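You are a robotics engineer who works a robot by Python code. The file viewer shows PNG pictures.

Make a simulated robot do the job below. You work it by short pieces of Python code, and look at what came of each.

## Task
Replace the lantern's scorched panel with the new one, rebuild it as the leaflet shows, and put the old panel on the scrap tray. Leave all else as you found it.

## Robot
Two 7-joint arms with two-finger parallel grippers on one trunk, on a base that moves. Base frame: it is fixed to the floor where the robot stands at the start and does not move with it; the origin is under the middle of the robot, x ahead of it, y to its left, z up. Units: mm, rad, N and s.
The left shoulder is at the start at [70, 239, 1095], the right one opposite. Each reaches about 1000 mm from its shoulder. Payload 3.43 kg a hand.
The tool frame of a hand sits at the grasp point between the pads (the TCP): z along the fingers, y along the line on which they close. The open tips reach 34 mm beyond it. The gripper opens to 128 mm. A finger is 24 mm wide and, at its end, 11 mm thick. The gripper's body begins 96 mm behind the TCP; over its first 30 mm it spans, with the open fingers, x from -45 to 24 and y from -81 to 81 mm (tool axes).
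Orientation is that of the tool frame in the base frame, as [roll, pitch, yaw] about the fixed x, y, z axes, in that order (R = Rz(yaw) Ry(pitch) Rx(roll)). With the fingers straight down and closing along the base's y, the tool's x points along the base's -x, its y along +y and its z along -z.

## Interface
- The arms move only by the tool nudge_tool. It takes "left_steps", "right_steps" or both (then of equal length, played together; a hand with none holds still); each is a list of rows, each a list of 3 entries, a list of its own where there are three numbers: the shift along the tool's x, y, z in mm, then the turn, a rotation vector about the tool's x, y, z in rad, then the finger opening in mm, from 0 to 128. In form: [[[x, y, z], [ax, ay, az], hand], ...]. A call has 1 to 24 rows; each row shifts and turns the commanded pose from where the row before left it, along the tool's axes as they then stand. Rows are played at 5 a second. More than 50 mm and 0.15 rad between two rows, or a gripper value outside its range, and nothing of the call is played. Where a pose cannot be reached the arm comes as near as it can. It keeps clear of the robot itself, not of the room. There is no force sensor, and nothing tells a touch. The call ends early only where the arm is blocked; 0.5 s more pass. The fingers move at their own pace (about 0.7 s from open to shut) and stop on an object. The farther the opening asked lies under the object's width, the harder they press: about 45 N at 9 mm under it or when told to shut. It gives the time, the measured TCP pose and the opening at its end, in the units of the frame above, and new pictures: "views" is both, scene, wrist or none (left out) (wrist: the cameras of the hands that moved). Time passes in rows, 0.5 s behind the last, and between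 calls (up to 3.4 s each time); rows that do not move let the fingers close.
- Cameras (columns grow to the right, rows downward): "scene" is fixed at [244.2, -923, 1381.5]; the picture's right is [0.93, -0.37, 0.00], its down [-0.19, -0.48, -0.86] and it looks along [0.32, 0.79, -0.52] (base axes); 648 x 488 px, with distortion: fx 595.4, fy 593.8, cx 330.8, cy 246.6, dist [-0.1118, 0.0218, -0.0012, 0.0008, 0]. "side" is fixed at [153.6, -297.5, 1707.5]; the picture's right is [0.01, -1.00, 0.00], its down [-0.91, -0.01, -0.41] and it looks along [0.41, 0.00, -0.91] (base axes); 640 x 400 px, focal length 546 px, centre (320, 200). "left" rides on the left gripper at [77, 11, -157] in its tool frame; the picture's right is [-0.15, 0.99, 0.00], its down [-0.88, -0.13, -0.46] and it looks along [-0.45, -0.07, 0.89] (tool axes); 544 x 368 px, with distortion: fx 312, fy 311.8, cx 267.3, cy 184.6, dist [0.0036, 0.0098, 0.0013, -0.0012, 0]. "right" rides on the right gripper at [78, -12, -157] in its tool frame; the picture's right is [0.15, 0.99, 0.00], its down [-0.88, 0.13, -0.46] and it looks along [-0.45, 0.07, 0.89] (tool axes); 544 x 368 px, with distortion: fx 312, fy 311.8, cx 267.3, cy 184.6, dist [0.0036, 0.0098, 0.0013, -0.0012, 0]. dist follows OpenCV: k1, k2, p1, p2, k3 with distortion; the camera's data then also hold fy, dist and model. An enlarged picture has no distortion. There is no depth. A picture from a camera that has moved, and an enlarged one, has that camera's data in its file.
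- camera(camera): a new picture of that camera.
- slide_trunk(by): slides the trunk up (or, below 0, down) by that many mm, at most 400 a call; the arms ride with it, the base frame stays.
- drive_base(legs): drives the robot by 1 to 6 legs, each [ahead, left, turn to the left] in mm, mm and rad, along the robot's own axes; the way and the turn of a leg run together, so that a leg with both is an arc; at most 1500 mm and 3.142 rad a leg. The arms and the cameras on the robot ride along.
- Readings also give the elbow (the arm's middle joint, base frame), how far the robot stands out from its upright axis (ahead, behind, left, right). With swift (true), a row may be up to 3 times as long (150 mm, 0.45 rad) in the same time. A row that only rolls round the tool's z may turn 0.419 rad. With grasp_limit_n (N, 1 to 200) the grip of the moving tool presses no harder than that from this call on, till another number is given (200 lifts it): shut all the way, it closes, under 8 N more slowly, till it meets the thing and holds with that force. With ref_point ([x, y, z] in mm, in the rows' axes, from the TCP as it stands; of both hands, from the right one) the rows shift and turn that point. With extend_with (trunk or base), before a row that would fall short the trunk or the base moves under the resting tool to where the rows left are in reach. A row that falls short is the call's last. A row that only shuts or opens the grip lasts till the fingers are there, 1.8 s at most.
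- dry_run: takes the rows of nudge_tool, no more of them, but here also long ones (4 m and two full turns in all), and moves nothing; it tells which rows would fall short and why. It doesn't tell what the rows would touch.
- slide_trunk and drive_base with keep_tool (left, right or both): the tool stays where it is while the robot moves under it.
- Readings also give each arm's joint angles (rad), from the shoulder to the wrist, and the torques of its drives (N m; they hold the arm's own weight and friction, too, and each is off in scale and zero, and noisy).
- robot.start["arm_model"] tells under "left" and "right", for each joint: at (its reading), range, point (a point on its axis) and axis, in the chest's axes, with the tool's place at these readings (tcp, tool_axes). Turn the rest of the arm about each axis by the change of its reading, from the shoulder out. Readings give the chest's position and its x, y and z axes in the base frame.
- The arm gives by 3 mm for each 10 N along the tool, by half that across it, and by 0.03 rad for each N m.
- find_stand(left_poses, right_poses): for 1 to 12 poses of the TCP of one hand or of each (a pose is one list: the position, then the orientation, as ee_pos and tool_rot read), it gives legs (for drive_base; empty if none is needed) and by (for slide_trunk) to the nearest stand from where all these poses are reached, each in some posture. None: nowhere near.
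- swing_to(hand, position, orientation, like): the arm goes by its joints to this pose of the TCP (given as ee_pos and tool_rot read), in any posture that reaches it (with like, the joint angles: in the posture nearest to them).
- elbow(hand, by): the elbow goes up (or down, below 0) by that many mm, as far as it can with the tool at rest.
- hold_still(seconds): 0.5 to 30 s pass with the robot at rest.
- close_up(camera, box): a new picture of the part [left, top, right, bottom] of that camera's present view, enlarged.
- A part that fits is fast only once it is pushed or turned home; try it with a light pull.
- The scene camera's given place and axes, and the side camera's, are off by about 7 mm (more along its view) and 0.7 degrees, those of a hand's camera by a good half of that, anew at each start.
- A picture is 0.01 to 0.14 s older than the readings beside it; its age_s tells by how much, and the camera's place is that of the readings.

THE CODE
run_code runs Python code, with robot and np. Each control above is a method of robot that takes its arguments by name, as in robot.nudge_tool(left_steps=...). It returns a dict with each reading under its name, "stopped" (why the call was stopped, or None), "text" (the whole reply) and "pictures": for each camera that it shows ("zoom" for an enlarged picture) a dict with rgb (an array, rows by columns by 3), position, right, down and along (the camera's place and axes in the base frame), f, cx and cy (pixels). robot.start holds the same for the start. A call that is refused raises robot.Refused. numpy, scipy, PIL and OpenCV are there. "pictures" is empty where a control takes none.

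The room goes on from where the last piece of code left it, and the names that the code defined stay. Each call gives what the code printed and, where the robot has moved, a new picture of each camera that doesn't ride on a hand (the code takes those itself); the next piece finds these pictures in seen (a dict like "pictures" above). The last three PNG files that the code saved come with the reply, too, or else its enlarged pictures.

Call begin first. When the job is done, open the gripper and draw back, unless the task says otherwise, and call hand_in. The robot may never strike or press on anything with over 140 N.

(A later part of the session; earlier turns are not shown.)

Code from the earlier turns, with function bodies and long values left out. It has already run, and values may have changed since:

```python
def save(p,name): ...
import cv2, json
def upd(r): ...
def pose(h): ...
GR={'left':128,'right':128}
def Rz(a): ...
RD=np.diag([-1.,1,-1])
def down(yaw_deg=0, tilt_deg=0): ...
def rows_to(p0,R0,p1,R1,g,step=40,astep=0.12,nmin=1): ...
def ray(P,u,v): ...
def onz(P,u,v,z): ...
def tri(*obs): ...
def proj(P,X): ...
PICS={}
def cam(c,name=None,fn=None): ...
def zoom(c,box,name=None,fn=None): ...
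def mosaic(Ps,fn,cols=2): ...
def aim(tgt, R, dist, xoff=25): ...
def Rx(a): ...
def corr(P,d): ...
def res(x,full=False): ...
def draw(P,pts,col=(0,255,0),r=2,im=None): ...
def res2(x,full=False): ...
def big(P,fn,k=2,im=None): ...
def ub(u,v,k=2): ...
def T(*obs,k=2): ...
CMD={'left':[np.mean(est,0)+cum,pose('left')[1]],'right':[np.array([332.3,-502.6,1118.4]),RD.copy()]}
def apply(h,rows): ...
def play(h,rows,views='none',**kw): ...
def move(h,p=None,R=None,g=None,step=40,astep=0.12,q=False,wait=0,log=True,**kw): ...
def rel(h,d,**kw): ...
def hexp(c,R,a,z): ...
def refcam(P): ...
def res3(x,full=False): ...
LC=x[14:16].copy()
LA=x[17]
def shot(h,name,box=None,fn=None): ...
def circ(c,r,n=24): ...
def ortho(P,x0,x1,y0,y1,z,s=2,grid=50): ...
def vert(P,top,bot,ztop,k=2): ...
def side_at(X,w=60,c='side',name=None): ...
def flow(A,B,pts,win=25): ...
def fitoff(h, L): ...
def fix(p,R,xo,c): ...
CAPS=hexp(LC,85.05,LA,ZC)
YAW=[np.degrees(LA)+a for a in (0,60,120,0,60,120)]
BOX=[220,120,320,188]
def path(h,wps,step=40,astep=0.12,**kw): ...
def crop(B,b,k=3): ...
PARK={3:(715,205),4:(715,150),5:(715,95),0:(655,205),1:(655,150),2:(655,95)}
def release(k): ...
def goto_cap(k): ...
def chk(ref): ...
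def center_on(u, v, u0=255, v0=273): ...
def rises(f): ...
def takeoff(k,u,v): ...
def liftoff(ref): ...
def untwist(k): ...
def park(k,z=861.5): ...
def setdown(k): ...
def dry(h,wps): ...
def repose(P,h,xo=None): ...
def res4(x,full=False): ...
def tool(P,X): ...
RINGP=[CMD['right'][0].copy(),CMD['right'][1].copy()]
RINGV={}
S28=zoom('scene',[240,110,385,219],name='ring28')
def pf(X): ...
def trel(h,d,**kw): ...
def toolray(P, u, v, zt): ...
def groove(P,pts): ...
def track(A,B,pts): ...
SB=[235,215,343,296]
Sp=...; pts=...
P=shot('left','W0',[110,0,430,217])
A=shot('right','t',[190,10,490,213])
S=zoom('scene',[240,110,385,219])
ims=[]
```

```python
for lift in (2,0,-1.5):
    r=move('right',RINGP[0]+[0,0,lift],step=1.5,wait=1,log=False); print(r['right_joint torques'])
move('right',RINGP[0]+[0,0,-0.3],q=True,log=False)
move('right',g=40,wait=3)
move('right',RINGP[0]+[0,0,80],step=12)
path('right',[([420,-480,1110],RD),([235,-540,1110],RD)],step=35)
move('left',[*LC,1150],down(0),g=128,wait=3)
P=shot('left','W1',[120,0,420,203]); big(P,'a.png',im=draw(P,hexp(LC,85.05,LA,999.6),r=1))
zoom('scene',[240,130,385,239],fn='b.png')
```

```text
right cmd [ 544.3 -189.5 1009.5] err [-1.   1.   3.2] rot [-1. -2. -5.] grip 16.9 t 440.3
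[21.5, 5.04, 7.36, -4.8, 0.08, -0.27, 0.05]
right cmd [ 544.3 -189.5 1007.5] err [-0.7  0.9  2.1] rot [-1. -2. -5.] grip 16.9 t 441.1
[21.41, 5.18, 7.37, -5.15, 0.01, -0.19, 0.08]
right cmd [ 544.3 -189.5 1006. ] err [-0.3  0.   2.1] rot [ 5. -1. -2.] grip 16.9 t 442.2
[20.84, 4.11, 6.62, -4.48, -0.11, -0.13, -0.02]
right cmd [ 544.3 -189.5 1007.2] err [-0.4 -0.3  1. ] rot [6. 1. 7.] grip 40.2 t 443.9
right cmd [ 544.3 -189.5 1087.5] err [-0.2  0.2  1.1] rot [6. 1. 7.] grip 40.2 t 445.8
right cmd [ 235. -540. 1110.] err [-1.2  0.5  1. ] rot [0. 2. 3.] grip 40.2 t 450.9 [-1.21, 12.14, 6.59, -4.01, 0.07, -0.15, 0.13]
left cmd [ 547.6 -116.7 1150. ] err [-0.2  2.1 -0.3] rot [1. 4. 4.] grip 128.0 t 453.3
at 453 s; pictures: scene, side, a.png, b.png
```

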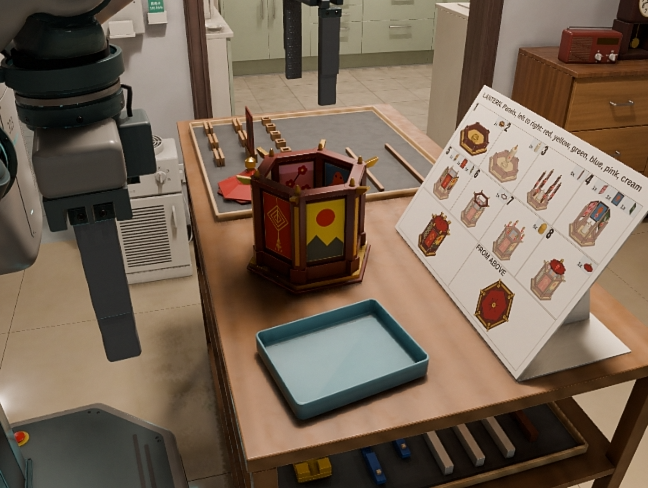

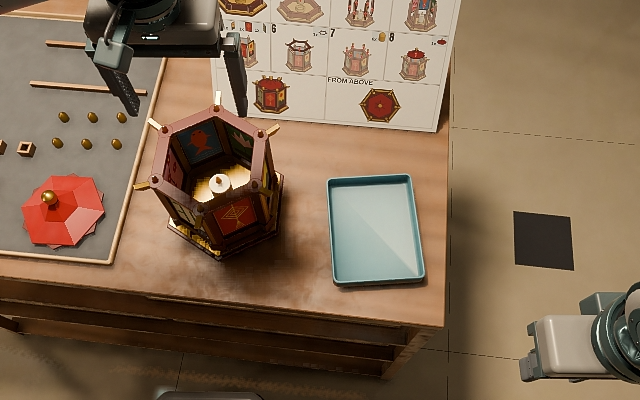

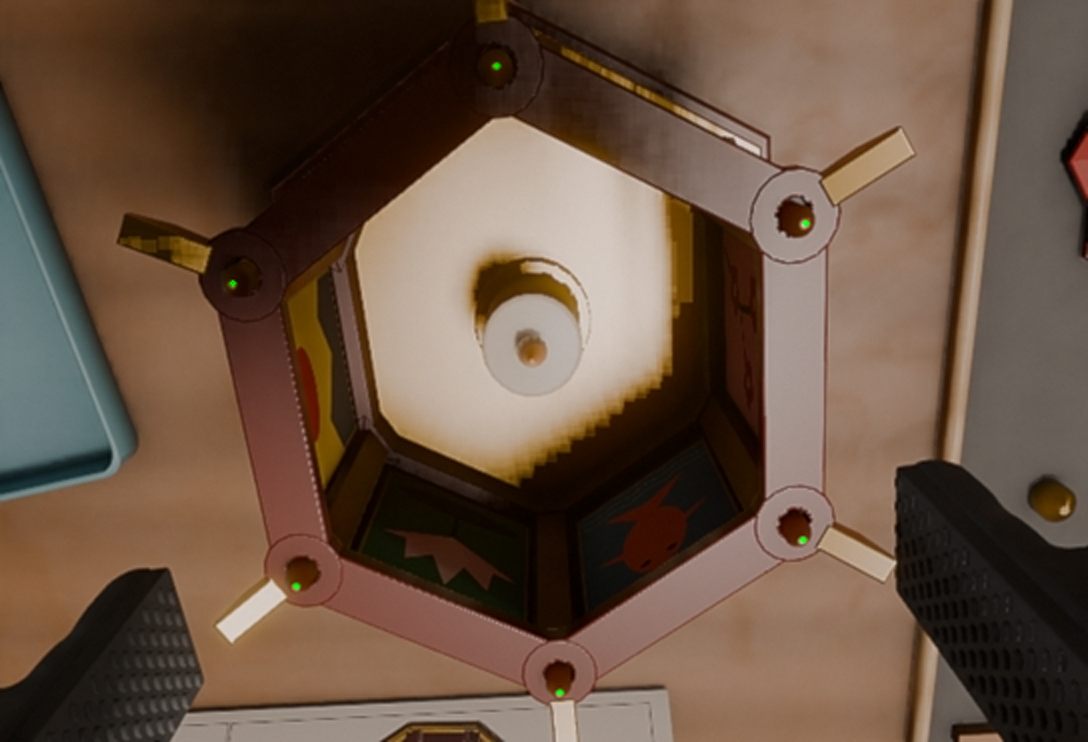

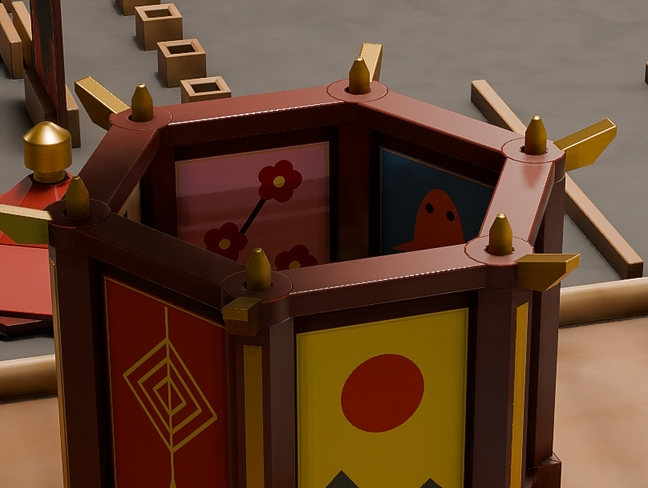

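```python
def capdet(P):
    hsv=cv2.cvtColor(P['rgb'],cv2.COLOR_RGB2HSV); m=((hsv[...,1]>125)&(hsv[...,2]>45)).astype(np.uint8)
    m=cv2.morphologyEx(m,cv2.MORPH_CLOSE,np.ones((9,9),np.uint8))
    n,lab,st,ce=cv2.connectedComponentsWithStats(m); i=1+np.argmax(st[1:,4]); x,y,w,h,a=st[i]
    return x+w/2,y+h-37.0,(x,y,w,h,a)
for k in range(6):
    P=PICS['park%d'%k]; u,v,bb=capdet(P); X=onz(P,u,v,847.4); print(k,round(u),round(v),bb,X); PARK[k]=tuple(X[:2])
def goto_park(k):
    x,y=PARK[k]; p=CMD['left'][0]; GR['left']=36
    path('left',[([p[0],p[1],max(p[2],1080)],CMD['left'][1]),([x,y,1075],down(0)),([x,y,905],down(0))],step=40,astep=0.14)
    move('left',[x,y,864.6],step=8,wait=2)
    for it in range(3):
        P=shot('left','pk',BOX); u,v,bb=capdet(P); t=toolray(P,u,v,15.9); print('  cap in tool',t,bb)
        if abs(t[0])<0.8 and abs(t[1])<0.6: break
        assert np.abs(t[:2]).max()<6 and 125<bb[2]<150
        trel('left',[0.8*t[0],0.8*t[1],0],wait=1,q=True)
    return P
P=goto_park(4); save(P,'a.png')
```

```text
0 256 294 (np.int32(186), np.int32(185), np.int32(139), np.int32(146), np.int32(15498)) [656.392 205.271 847.4  ]
1 262 291 (np.int32(193), np.int32(180), np.int32(138), np.int32(148), np.int32(15276)) [656.243 150.481 847.4  ]
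2 260 295 (np.int32(191), np.int32(183), np.int32(138), np.int32(149), np.int32(14546)) [656.371  94.4   847.4  ]
3 250 267 (np.int32(179), np.int32(158), np.int32(142), np.int32(146), np.int32(15471)) [712.556 204.522 847.4  ]
4 250 264 (np.int32(179), np.int32(152), np.int32(142), np.int32(149), np.int32(15974)) [712.83 150.04 847.4 ]
5 250 269 (np.int32(179), np.int32(154), np.int32(142), np.int32(152), np.int32(15742)) [713.389  94.785 847.4  ]
left cmd [712.8 150.  905. ] err [ 0.7 -0.2 -2.1] rot [1. 4. 3.] grip 35.7 t 459.0 [28.59, -0.71, 8.62, -0.39, 0.13, -0.2, -0.03]
left cmd [712.8 150.  864.6] err [-0.4  1.3 -1.6] rot [1. 4. 3.] grip 35.7 t 460.6
  cap in tool [ 0.329 -0.158 15.9  ] (np.int32(187), np.int32(171), np.int32(137), np.int32(136), np.int32(14370))
at 461 s; pictures: scene, side, a.png
```

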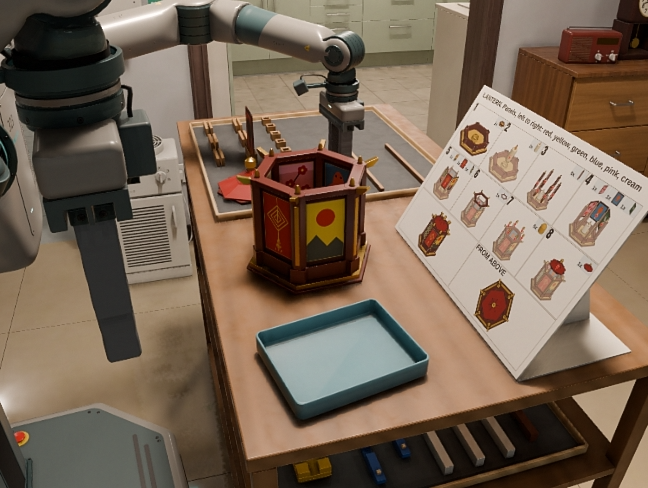

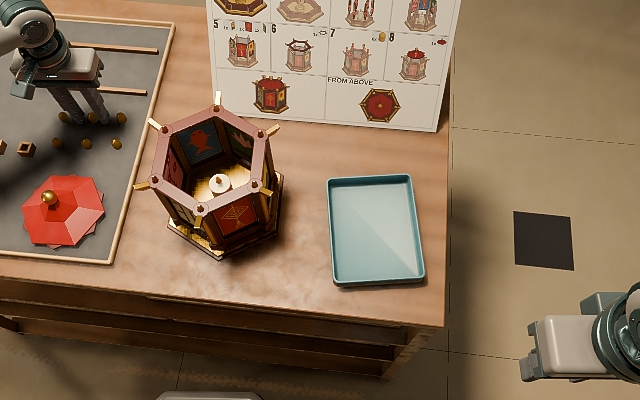

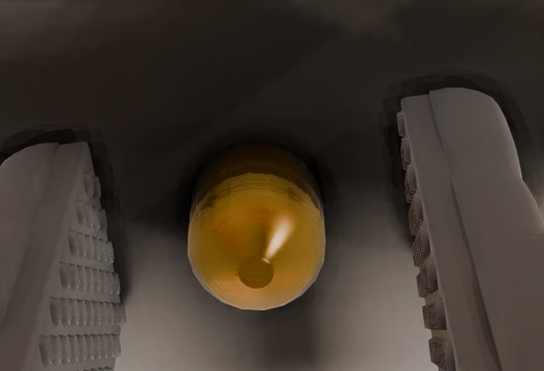

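```python
HB=[225,100,315,161]
def carry(k):
    move('left',g=0,wait=3,grasp_limit_n=40)
    rel('left',[0,0,20],step=7,q=True)
    A=shot('left','held',BOX)
    p=CMD['left'][0]; c=CAPS[k,:2]
    path('left',[([p[0],p[1],1085],down(0)),([*c,1095],down(YAW[k]))],step=40,astep=0.14)
    move('left',[*c,1075],step=10,wait=2)
    P=shot('left','hov',HB)
    print('pin in tool (model)',tool(P,[*c,999.6]))
    return A,P,draw(P,np.r_[[[*c,999.6]],circ([*c,986.4],12)],r=1)
A,P,im=carry(4); big(P,'a.png',im=im); save(A,'b.png')
```

```text
left cmd [712.8 150.  864.6] err [-0.5  0.4 -2. ] rot [3. 2. 0.] grip 14.4 t 462.2
left cmd [ 501.7 -188.3 1095. ] err [ 1.6  1.3 -0.9] rot [-1.  1.  2.] grip 14.4 t 467.0 [22.04, 7.0, 7.44, -3.49, 0.22, -0.25, 0.0]
left cmd [ 501.7 -188.3 1075. ] err [-0.2  0.7 -1.3] rot [-1.  2. -3.] grip 14.4 t 468.0
pin in tool (model) [ 0.105 -0.138 75.051]
at 468 s; pictures: scene, side, a.png, b.png
```

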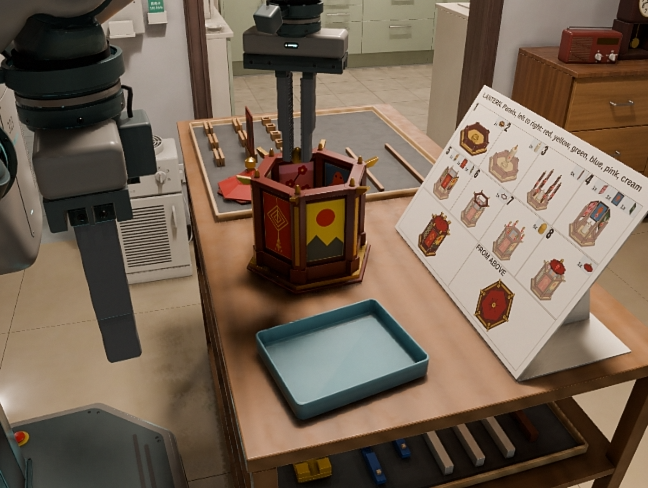

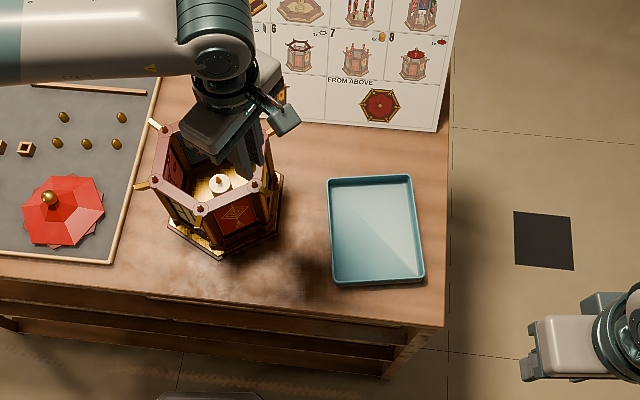

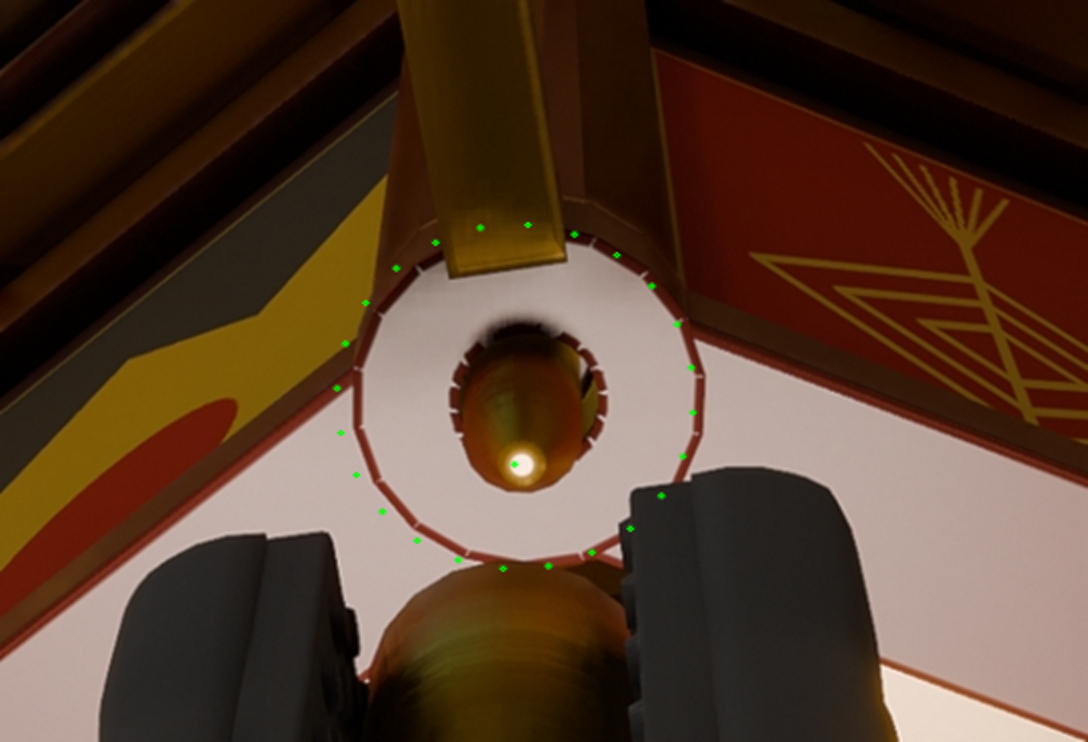

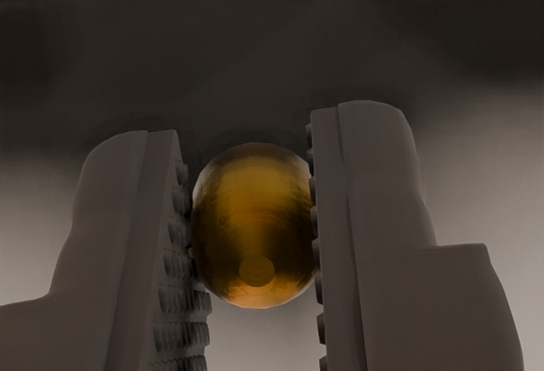

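```python
def align(P,pin,top):
    zs=tool(P,[0,0,0])[2]*0+tool(P,[*CMD['left'][0][:2],999.6])[2]
    a=toolray(P,*ub(*pin),zs); b=toolray(PICS['held'],*top,15.9); print('pin',a,'cap',b)
    return a[:2]-b[:2]
d=align(P,(522,464),(257,271))
p=CMD['left'][0]+CMD['left'][1]@np.array([*d,0]); c=p[:2]
move('left',[*c,1042],step=8,wait=1)
SB=[245,140,353,221]; ims=[]
for z in (1034,1029,1026,1024,1022):
    r=move('left',[*c,z],step=2,wait=1,log=False); print(r['left_joint torques'])
    ims.append(crop(zoom('scene',SB),(210,150,410,400),2))
mosaic(ims,'a.png',3); save(shot('left','t',BOX),'b.png')
```

```text
pin [ 0.016  0.367 75.051] cap [ 0.184 -0.01  15.9  ]
left cmd [ 501.5 -188.  1042. ] err [-0.3 -0.7 -0.8] rot [-1.  2. -3.] grip 14.4 t 469.4
left cmd [ 501.5 -188.  1034. ] err [ 1.4 -0.9 -1.8] rot [0. 2. 2.] grip 14.4 t 470.7
[22.52, 5.65, 7.3, -3.04, 0.13, -0.24, -0.02]
left cmd [ 501.5 -188.  1029. ] err [ 0.3 -0.6 -1.3] rot [0. 2. 2.] grip 14.4 t 472.0
[22.5, 5.75, 7.32, -3.07, 0.14, -0.24, -0.03]
left cmd [ 501.5 -188.  1026. ] err [ 0.8 -0.7 -1.3] rot [-1.  2. -1.] grip 14.4 t 472.6
[22.74, 6.58, 7.39, -2.95, 0.14, -0.27, 0.0]
left cmd [ 501.5 -188.  1024. ] err [0.6 0.1 1.3] rot [-2.  2.  1.] grip 14.4 t 473.3
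[21.42, 5.62, 6.05, -2.67, 0.05, -0.15, -0.03]
left cmd [ 501.5 -188.  1022. ] err [ 0.1 -0.2  3.3] rot [-3. -0.  1.] grip 14.4 t 474.0
[20.24, 4.81, 5.53, -1.81, 0.33, -0.26, -0.04]
at 474 s; pictures: scene, side, a.png, b.png
```

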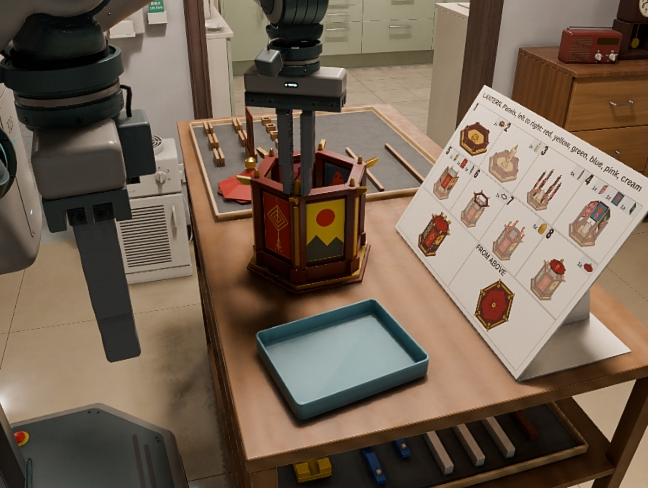

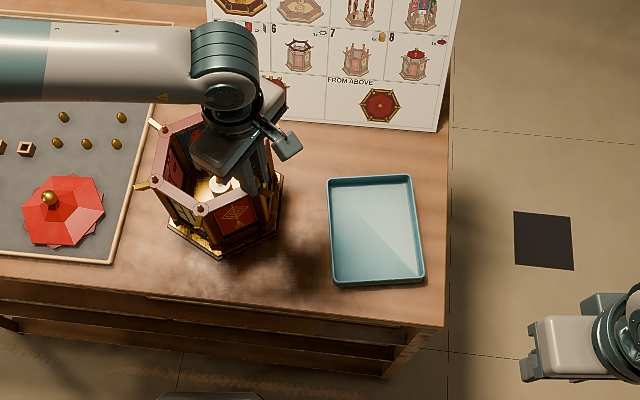

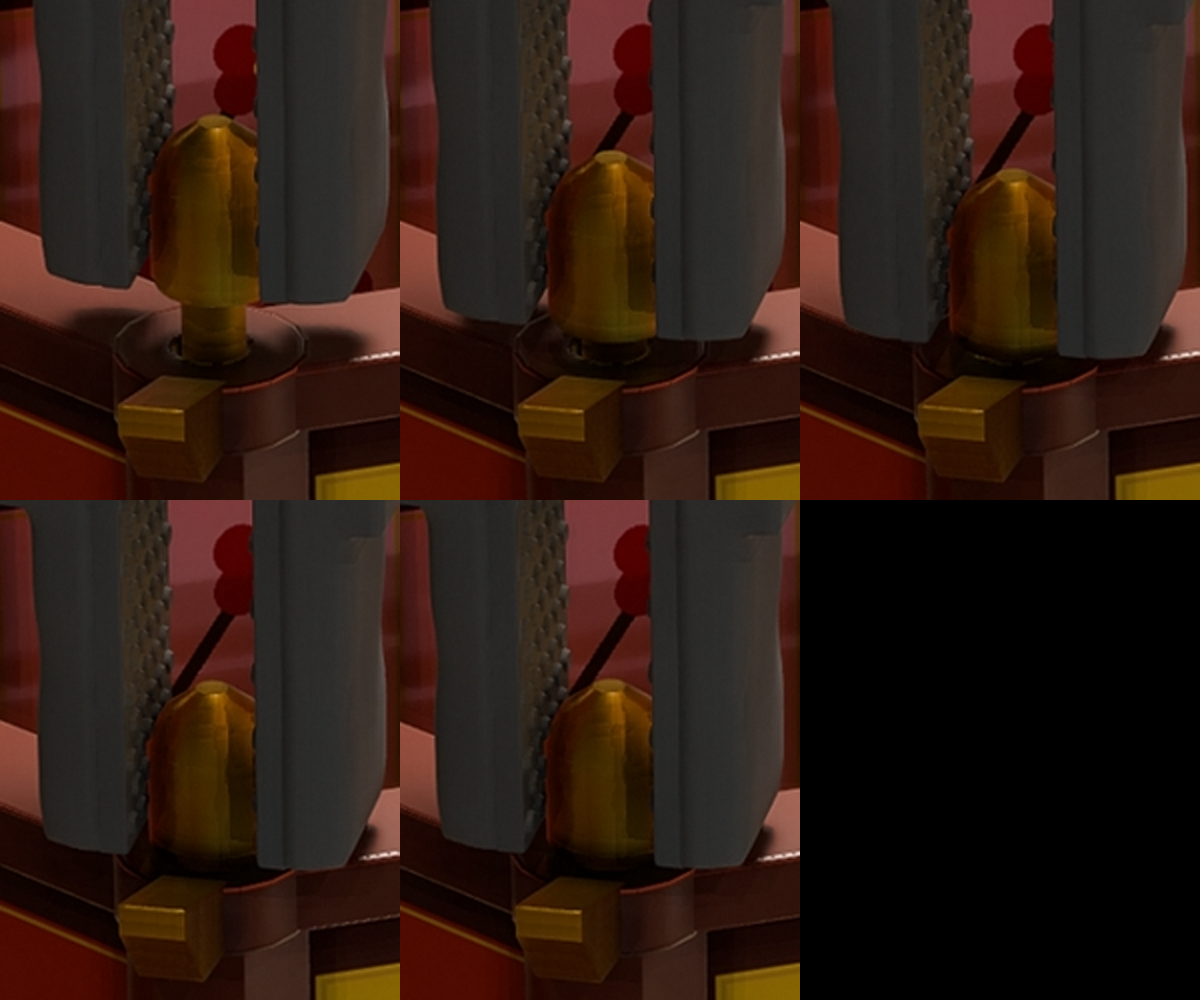

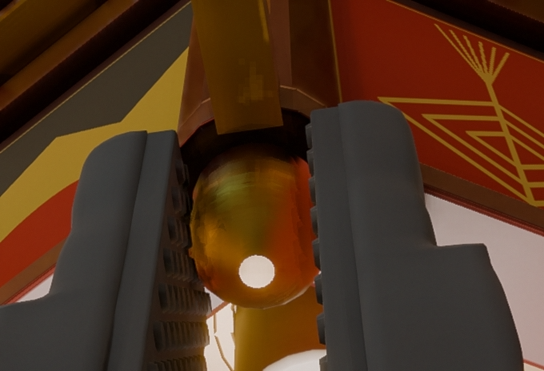

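```python
r=move('left',[*c,1020],step=1,wait=2,log=False); print(r['left_joint torques'])
Sp=zoom('scene',SB); pts=np.array([(315,243),(286,356),(490,455),(365,330)],float); ims=[crop(Sp,(210,150,410,400),2)]
print('cap, horn, yellow panel, finger')
for z in (1025,1026.5,1028):
    r=move('left',[*c,z],step=1,wait=1,log=False); S=zoom('scene',SB); print(r['left_joint torques'],flow(Sp,S,pts,15)[:,1].round(1))
    ims.append(crop(S,(210,150,410,400),2))
mosaic(ims,'a.png',4)
```

```text
left cmd [ 501.5 -188.  1020. ] err [ 0.5 -0.1  5.3] rot [-3.  0.  1.] grip 14.4 t 474.9
[17.95, 3.61, 3.88, -1.57, 0.06, -0.24, -0.05]
cap, horn, yellow panel, finger
left cmd [ 501.5 -188.  1025. ] err [ 0.4 -0.2  0.3] rot [-3. -0.  1.] grip 14.4 t 476.3
[21.38, 5.97, 6.61, -3.15, 0.17, -0.22, -0.1] [ 0.4 -1.   2.6  0.5]
left cmd [ 501.5 -188.  1026.5] err [ 1.   0.2 -0.8] rot [-2.  4. -3.] grip 14.4 t 477.2
[23.21, 6.81, 8.12, -3.48, 0.1, -0.24, -0.04] [-1.3 -3.1 -3.8 -0.5]
left cmd [ 501.5 -188.  1028. ] err [-0.  -0.4 -0.8] rot [-1.  4. -3.] grip 14.4 t 477.9
[23.46, 6.93, 8.25, -3.35, 0.13, -0.25, -0.07] [-4.8 -8.2 -4.4 -3.9]
at 478 s; pictures: scene, side, a.png
```

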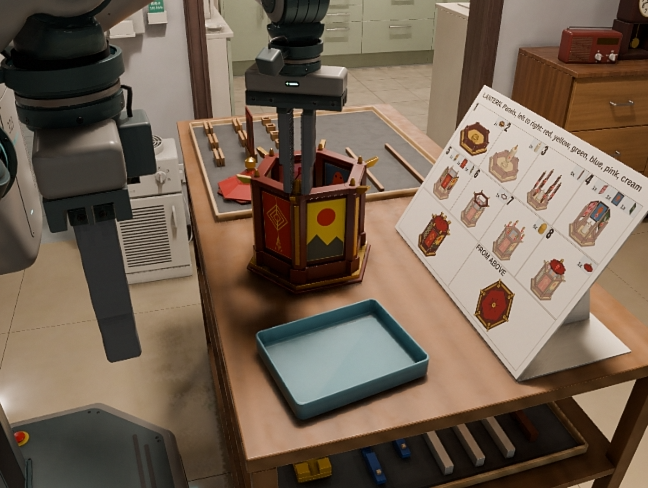

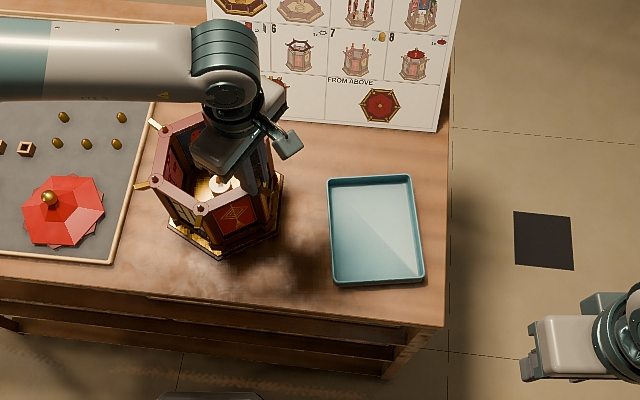

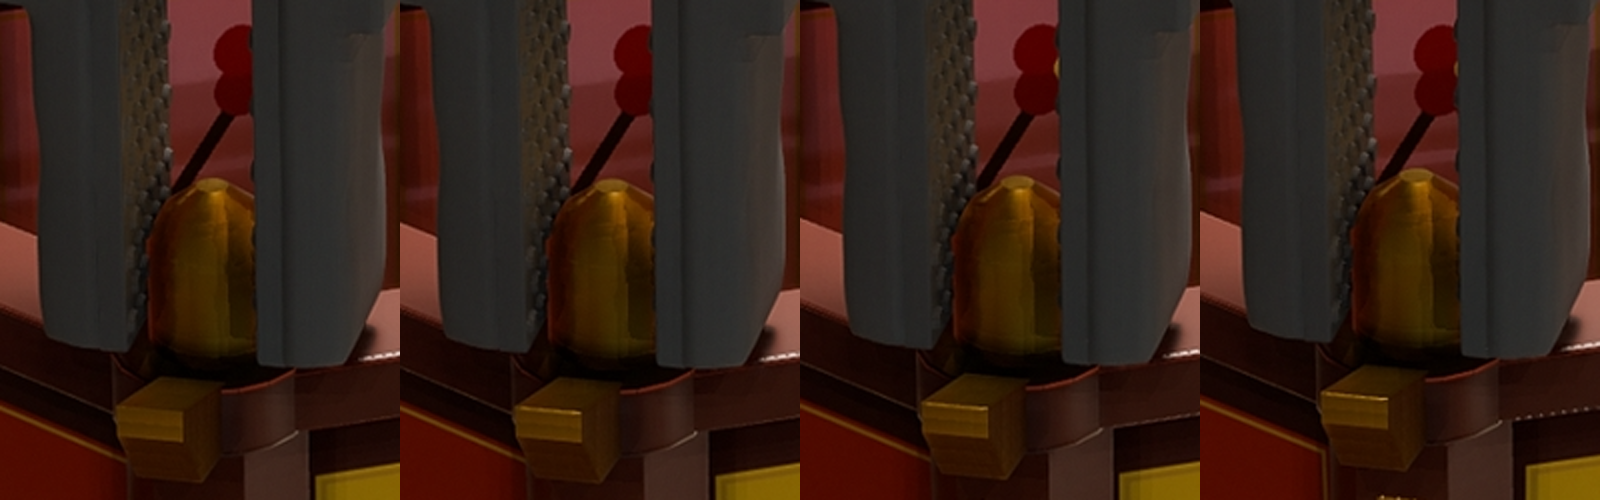

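```python
def finish(c):
    r=move('left',[*c,1020.5],step=1.5,wait=1,log=False); print(r['left_joint torques'])
    move('left',[*c,1024.6],step=1.5,q=True,log=False)
    move('left',g=36,wait=3,q=True)
    P=shot('left','t',BOX)
    move('left',[*c,1060],step=10,q=True)
    return P
F=finish(c)
S=zoom('scene',[235,140,343,221])
goto_park(5)
A,P,im=carry(5); big(P,'a.png',im=im); mosaic([A,F,S],'b.png')
```

```text
left cmd [ 501.5 -188.  1020.5] err [0.2 1.6 4.4] rot [-6. -3.  1.] grip 14.4 t 479.2
[18.41, 4.48, 4.23, -1.09, 0.22, -0.11, 0.0]
left cmd [713.4  94.8 905. ] err [ 1.3  0.2 -2.2] rot [-3.  6. -1.] grip 36.5 t 486.0 [28.95, -0.29, 8.29, -0.46, 0.14, -0.24, -0.07]
left cmd [713.4  94.8 864.6] err [-0.3 -0.1 -1.6] rot [-5.  6. -1.] grip 36.5 t 487.8
  cap in tool [ 0.289  0.118 15.9  ] (np.int32(189), np.int32(171), np.int32(138), np.int32(136), np.int32(14507))
left cmd [713.4  94.8 864.6] err [-1.5  0.2 -1.1] rot [-1.  6. -1.] grip 14.3 t 489.5
left cmd [ 586.7 -192.2 1095. ] err [ 0.8  0.8 -0.7] rot [-3.  0.  4.] grip 14.3 t 495.3 [24.12, 7.59, 5.76, -4.35, 0.28, -0.26, -0.07]
left cmd [ 586.7 -192.2 1075. ] err [ 0.3  0.3 -0.8] rot [-4.  2.  3.] grip 14.3 t 496.4
pin in tool (model) [-0.339  0.251 75.043]
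at 496 s; pictures: scene, side, a.png, b.png
```

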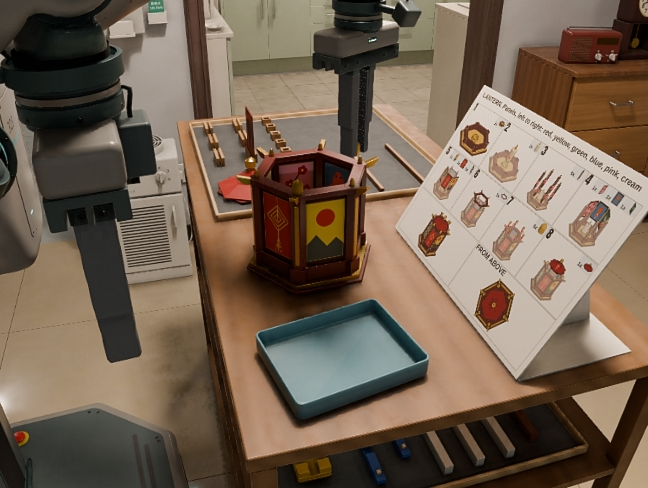

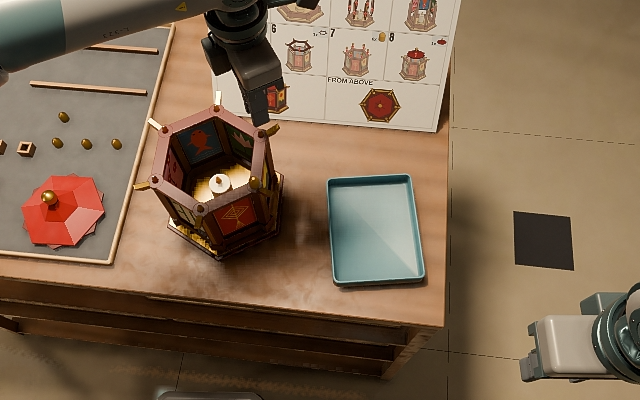

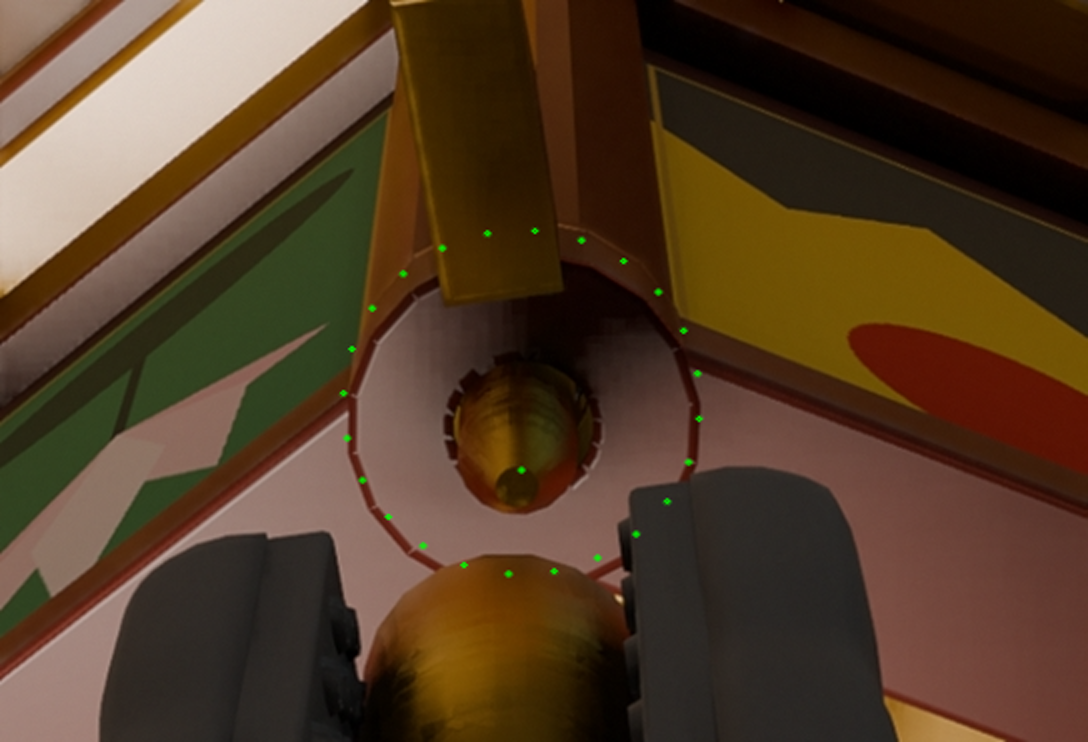

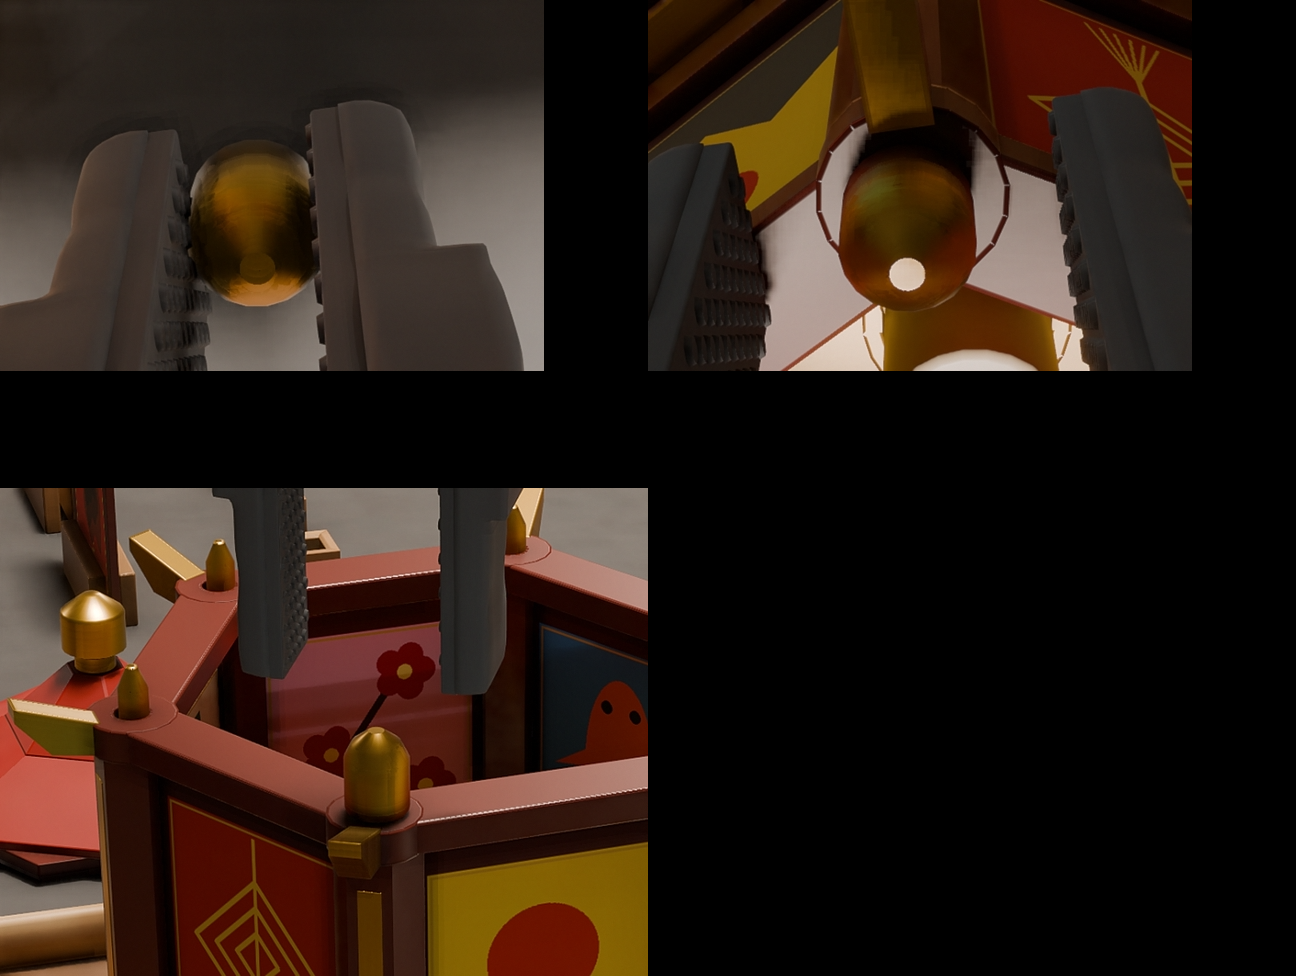

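```python
def seat(P,pin,top):
    d=align(P,pin,top); assert np.abs(d).max()<3
    c=(CMD['left'][0]+CMD['left'][1]@np.array([*d,0]))[:2]
    move('left',[*c,1042],step=8,q=True)
    for z in (1034,1028):
        r=move('left',[*c,z],step=2,wait=1,log=False)
        if pose('left')[0][2]-z>1.8: raise RuntimeError('caught')
    r=move('left',[*c,1020],step=1.5,wait=2,log=False); print(r['left_joint torques'])
    move('left',[*c,1024.5],step=1.5,q=True,log=False)
    A=shot('left','t',BOX)
    r=move('left',[*c,1028],step=1.2,wait=1,log=False); print(r['left_joint torques'])
    B=shot('left','t',BOX)
    print('ring shift in the hand view (about -6 if loose):',flow(A,B,[(222,128),(280,122),(262,108),(430,170),(90,200)],21)[:,1].round(1))
    F=finish(c)
    return [A,B,F]
ims=seat(P,(517,487),(257,268)); mosaic(ims,'c.png',3)
goto_park(3)
A,P,im=carry(3); big(P,'a.png',im=im); save(A,'b.png')
```

```text
pin [-1.465 -0.174 75.043] cap [ 0.547  0.043 15.9  ]
left cmd [ 586.  -190.3 1034. ] err [-0.5 -1.4 -0.3] rot [-2.  5. -0.] grip 14.3 t 499.2
left cmd [ 586.  -190.3 1028. ] err [ 0.2 -0.  -0.2] rot [-2.  5. -0.] grip 14.3 t 500.3
left cmd [ 586.  -190.3 1020. ] err [ 1.  -1.5  3.2] rot [-4. -0.  1.] grip 14.2 t 501.9
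[20.21, 3.92, 4.0, -2.16, 0.33, -0.03, -0.08]
left cmd [ 586.  -190.3 1028. ] err [-0.8 -0.6 -1.8] rot [-4.  4.  3.] grip 14.2 t 503.7
[26.22, 7.19, 6.78, -3.91, 0.13, -0.19, 0.0]
ring shift in the hand view (about -6 if loose): [ 1.7  1.8  2.4 -0.   1.1]
left cmd [ 586.  -190.3 1020.5] err [-0.8  0.4  3.5] rot [-3.  2.  3.] grip 14.2 t 505.2
[20.37, 4.61, 3.74, -2.53, 0.01, -0.08, -0.09]
left cmd [712.6 204.5 905. ] err [-1.8  0.4 -0.1] rot [-3.  5.  3.] grip 36.2 t 513.2 [27.83, -1.27, 8.77, -0.31, 0.15, -0.22, -0.06]
left cmd [712.6 204.5 864.6] err [ 0.6 -0.1  0.5] rot [-3.  5.  3.] grip 36.2 t 514.9
  cap in tool [ 0.644  0.227 15.9  ] (np.int32(190), np.int32(158), np.int32(137), np.int32(146), np.int32(14524))
left cmd [712.6 204.5 864.6] err [ 0.5 -0.5  0.3] rot [-4.  1.  2.] grip 14.5 t 516.7
left cmd [ 462.6 -112.8 1095. ] err [-0.3 -0.1  0.3] rot [ 2.  4. -0.] grip 14.5 t 521.7 [21.89, 4.1, 8.19, -3.47, 0.3, -0.25, -0.08]
left cmd [ 462.6 -112.8 1075. ] err [-1.  -0.2  0.7] rot [ 4.  2. -0.] grip 14.5 t 522.6
pin in tool (model) [-0.247 -0.113 75.888]
at 523 s; pictures: scene, side, c.png, a.png, b.png
```

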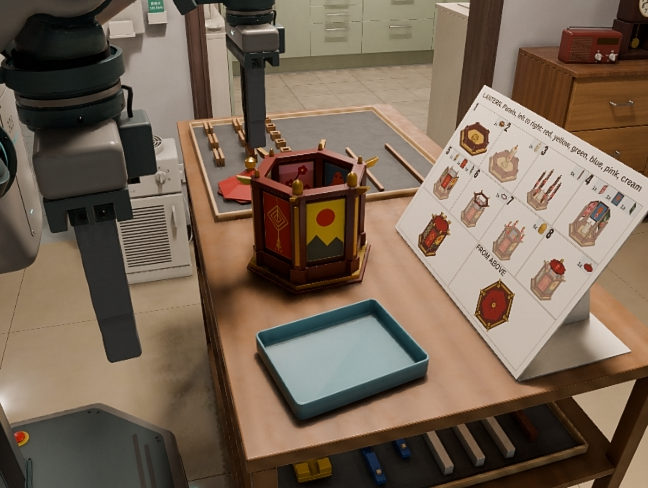

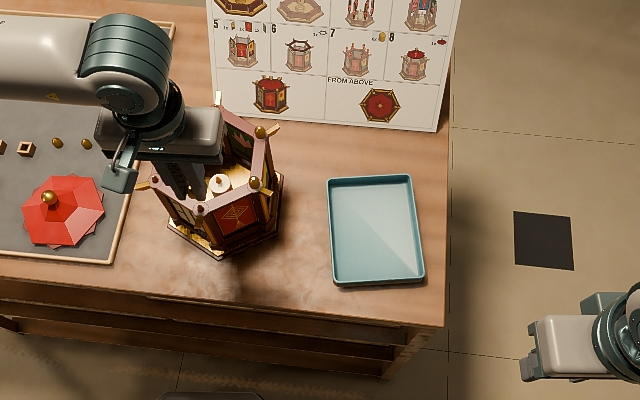

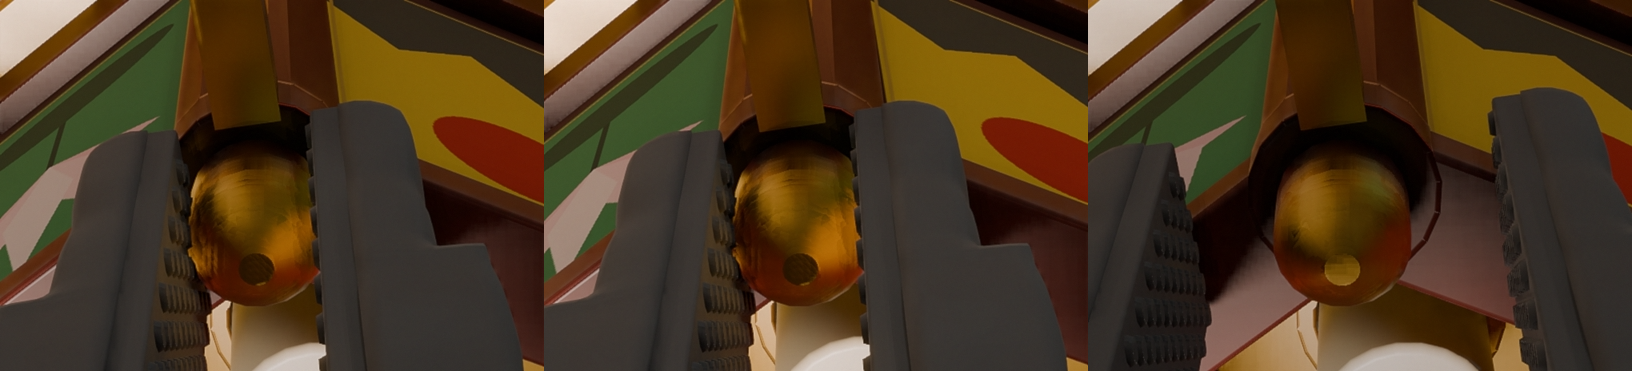

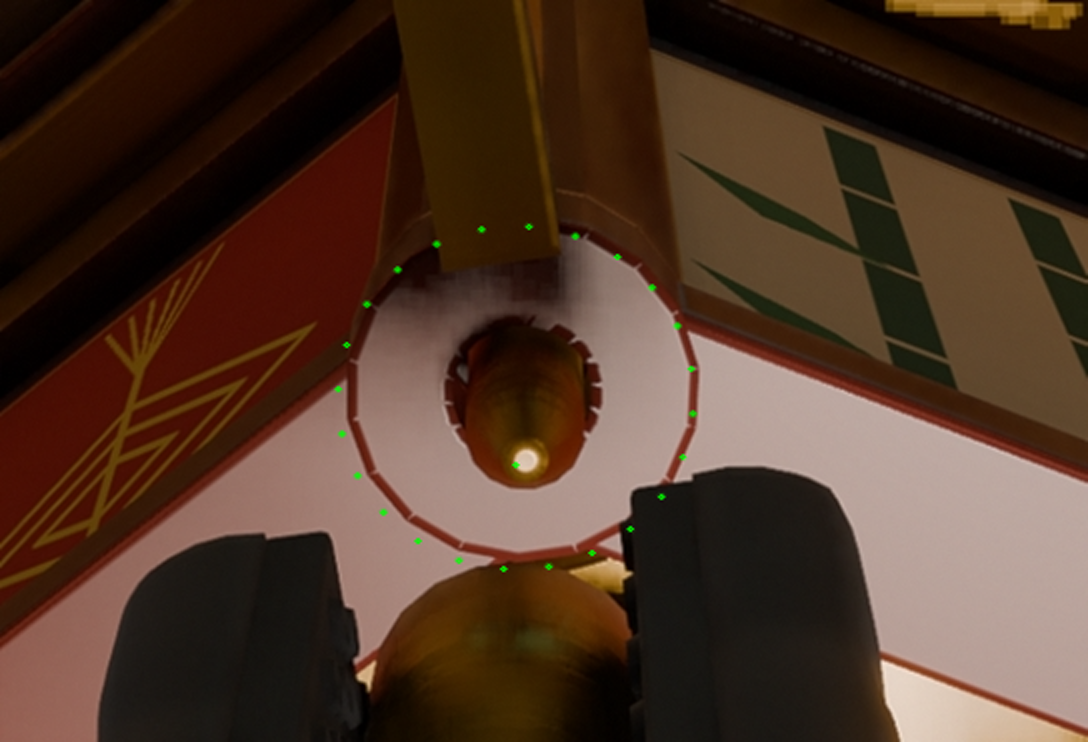

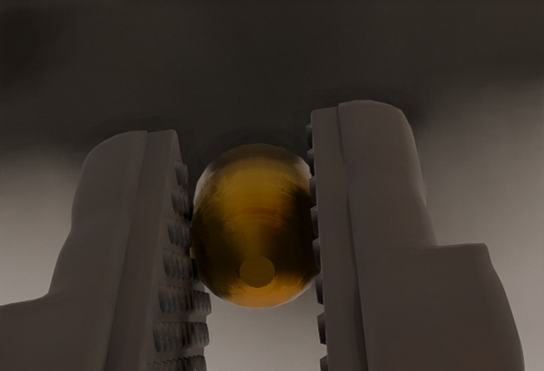

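```python
def seat(P,pin,top):
    d=align(P,pin,top); assert np.abs(d).max()<3
    c=(CMD['left'][0]+CMD['left'][1]@np.array([*d,0]))[:2]
    e0=pose('left')[0][2]-CMD['left'][0][2]
    move('left',[*c,1042],step=8,q=True)
    for z in (1034,1028):
        r=move('left',[*c,z],step=2,wait=1,log=False)
        if pose('left')[0][2]-z-e0>3: raise RuntimeError('caught')
    r=move('left',[*c,1020],step=1.5,wait=2,log=False); print(r['left_joint torques'])
    move('left',[*c,1024.5],step=1.5,q=True,log=False)
    A=shot('left','t',BOX)
    r=move('left',[*c,1028],step=1.2,wait=1,log=False); print(r['left_joint torques'])
    B=shot('left','t',BOX)
    print('ring shift in the hand view (about -6 if loose):',flow(A,B,[(222,128),(280,122),(262,108),(430,170),(90,200)],21)[:,1].round(1))
    F=finish(c)
    return [A,B,F]
ims=seat(P,(526,460),(257,271)); mosaic(ims,'c.png',3)
goto_park(2)
A,P,im=carry(2); big(P,'a.png',im=im); save(A,'b.png')
```

```text
pin [-0.037  0.617 75.888] cap [ 0.184 -0.01  15.9  ]
left cmd [ 462.9 -112.2 1034. ] err [0.  0.  0.5] rot [ 4.  4. -0.] grip 14.5 t 525.3
left cmd [ 462.9 -112.2 1028. ] err [-1.1  0.3  0.4] rot [ 4.  2. -0.] grip 14.5 t 526.3
left cmd [ 462.9 -112.2 1020. ] err [-1.2  0.1  6. ] rot [ 1.  2. -0.] grip 14.5 t 527.9
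[18.09, 1.36, 4.3, -1.34, 0.02, -0.01, -0.1]
left cmd [ 462.9 -112.2 1028. ] err [-1.4  0.2  0.1] rot [ 1.  4. -0.] grip 14.5 t 529.7
[23.98, 4.19, 9.07, -2.54, 0.22, 0.05, 0.0]
ring shift in the hand view (about -6 if loose): [0.8 1.4 1.6 0.  0.7]
left cmd [ 462.9 -112.2 1020.5] err [0.2 0.2 5.6] rot [ 1.  2. -0.] grip 14.5 t 531.1
[18.38, 2.13, 4.83, -1.3, -0.05, -0.14, -0.03]
left cmd [656.4  94.4 905. ] err [-3.1  0.2 -0.1] rot [ 2. -2. -6.] grip 35.6 t 537.9 [27.07, -0.38, 9.1, -0.55, 0.12, -0.22, -0.01]
left cmd [656.4  94.4 864.6] err [-0.4 -1.5  1.1] rot [-1. -2. -6.] grip 35.6 t 539.6
  cap in tool [ 1.112  1.251 15.9  ] (np.int32(199), np.int32(166), np.int32(136), np.int32(133), np.int32(13306))
  cap in tool [-0.122  0.396 15.9  ] (np.int32(193), np.int32(173), np.int32(136), np.int32(137), np.int32(13395))
left cmd [655.5  95.4 864.6] err [-1.6  0.4  0.4] rot [ 2.  2. -7.] grip 14.4 t 541.8
left cmd [ 508.4  -41.2 1095. ] err [-2.3  0.8  1.6] rot [ 0.  4. -0.] grip 14.4 t 547.8 [21.74, 2.56, 6.13, -4.24, 0.28, -0.1, -0.03]
left cmd [ 508.4  -41.2 1075. ] err [-1.3 -0.7  2. ] rot [ 1.  4. -1.] grip 14.4 t 548.7
pin in tool (model) [ 0.429 -0.548 76.676]
at 549 s; pictures: scene, side, c.png, a.png, b.png
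```

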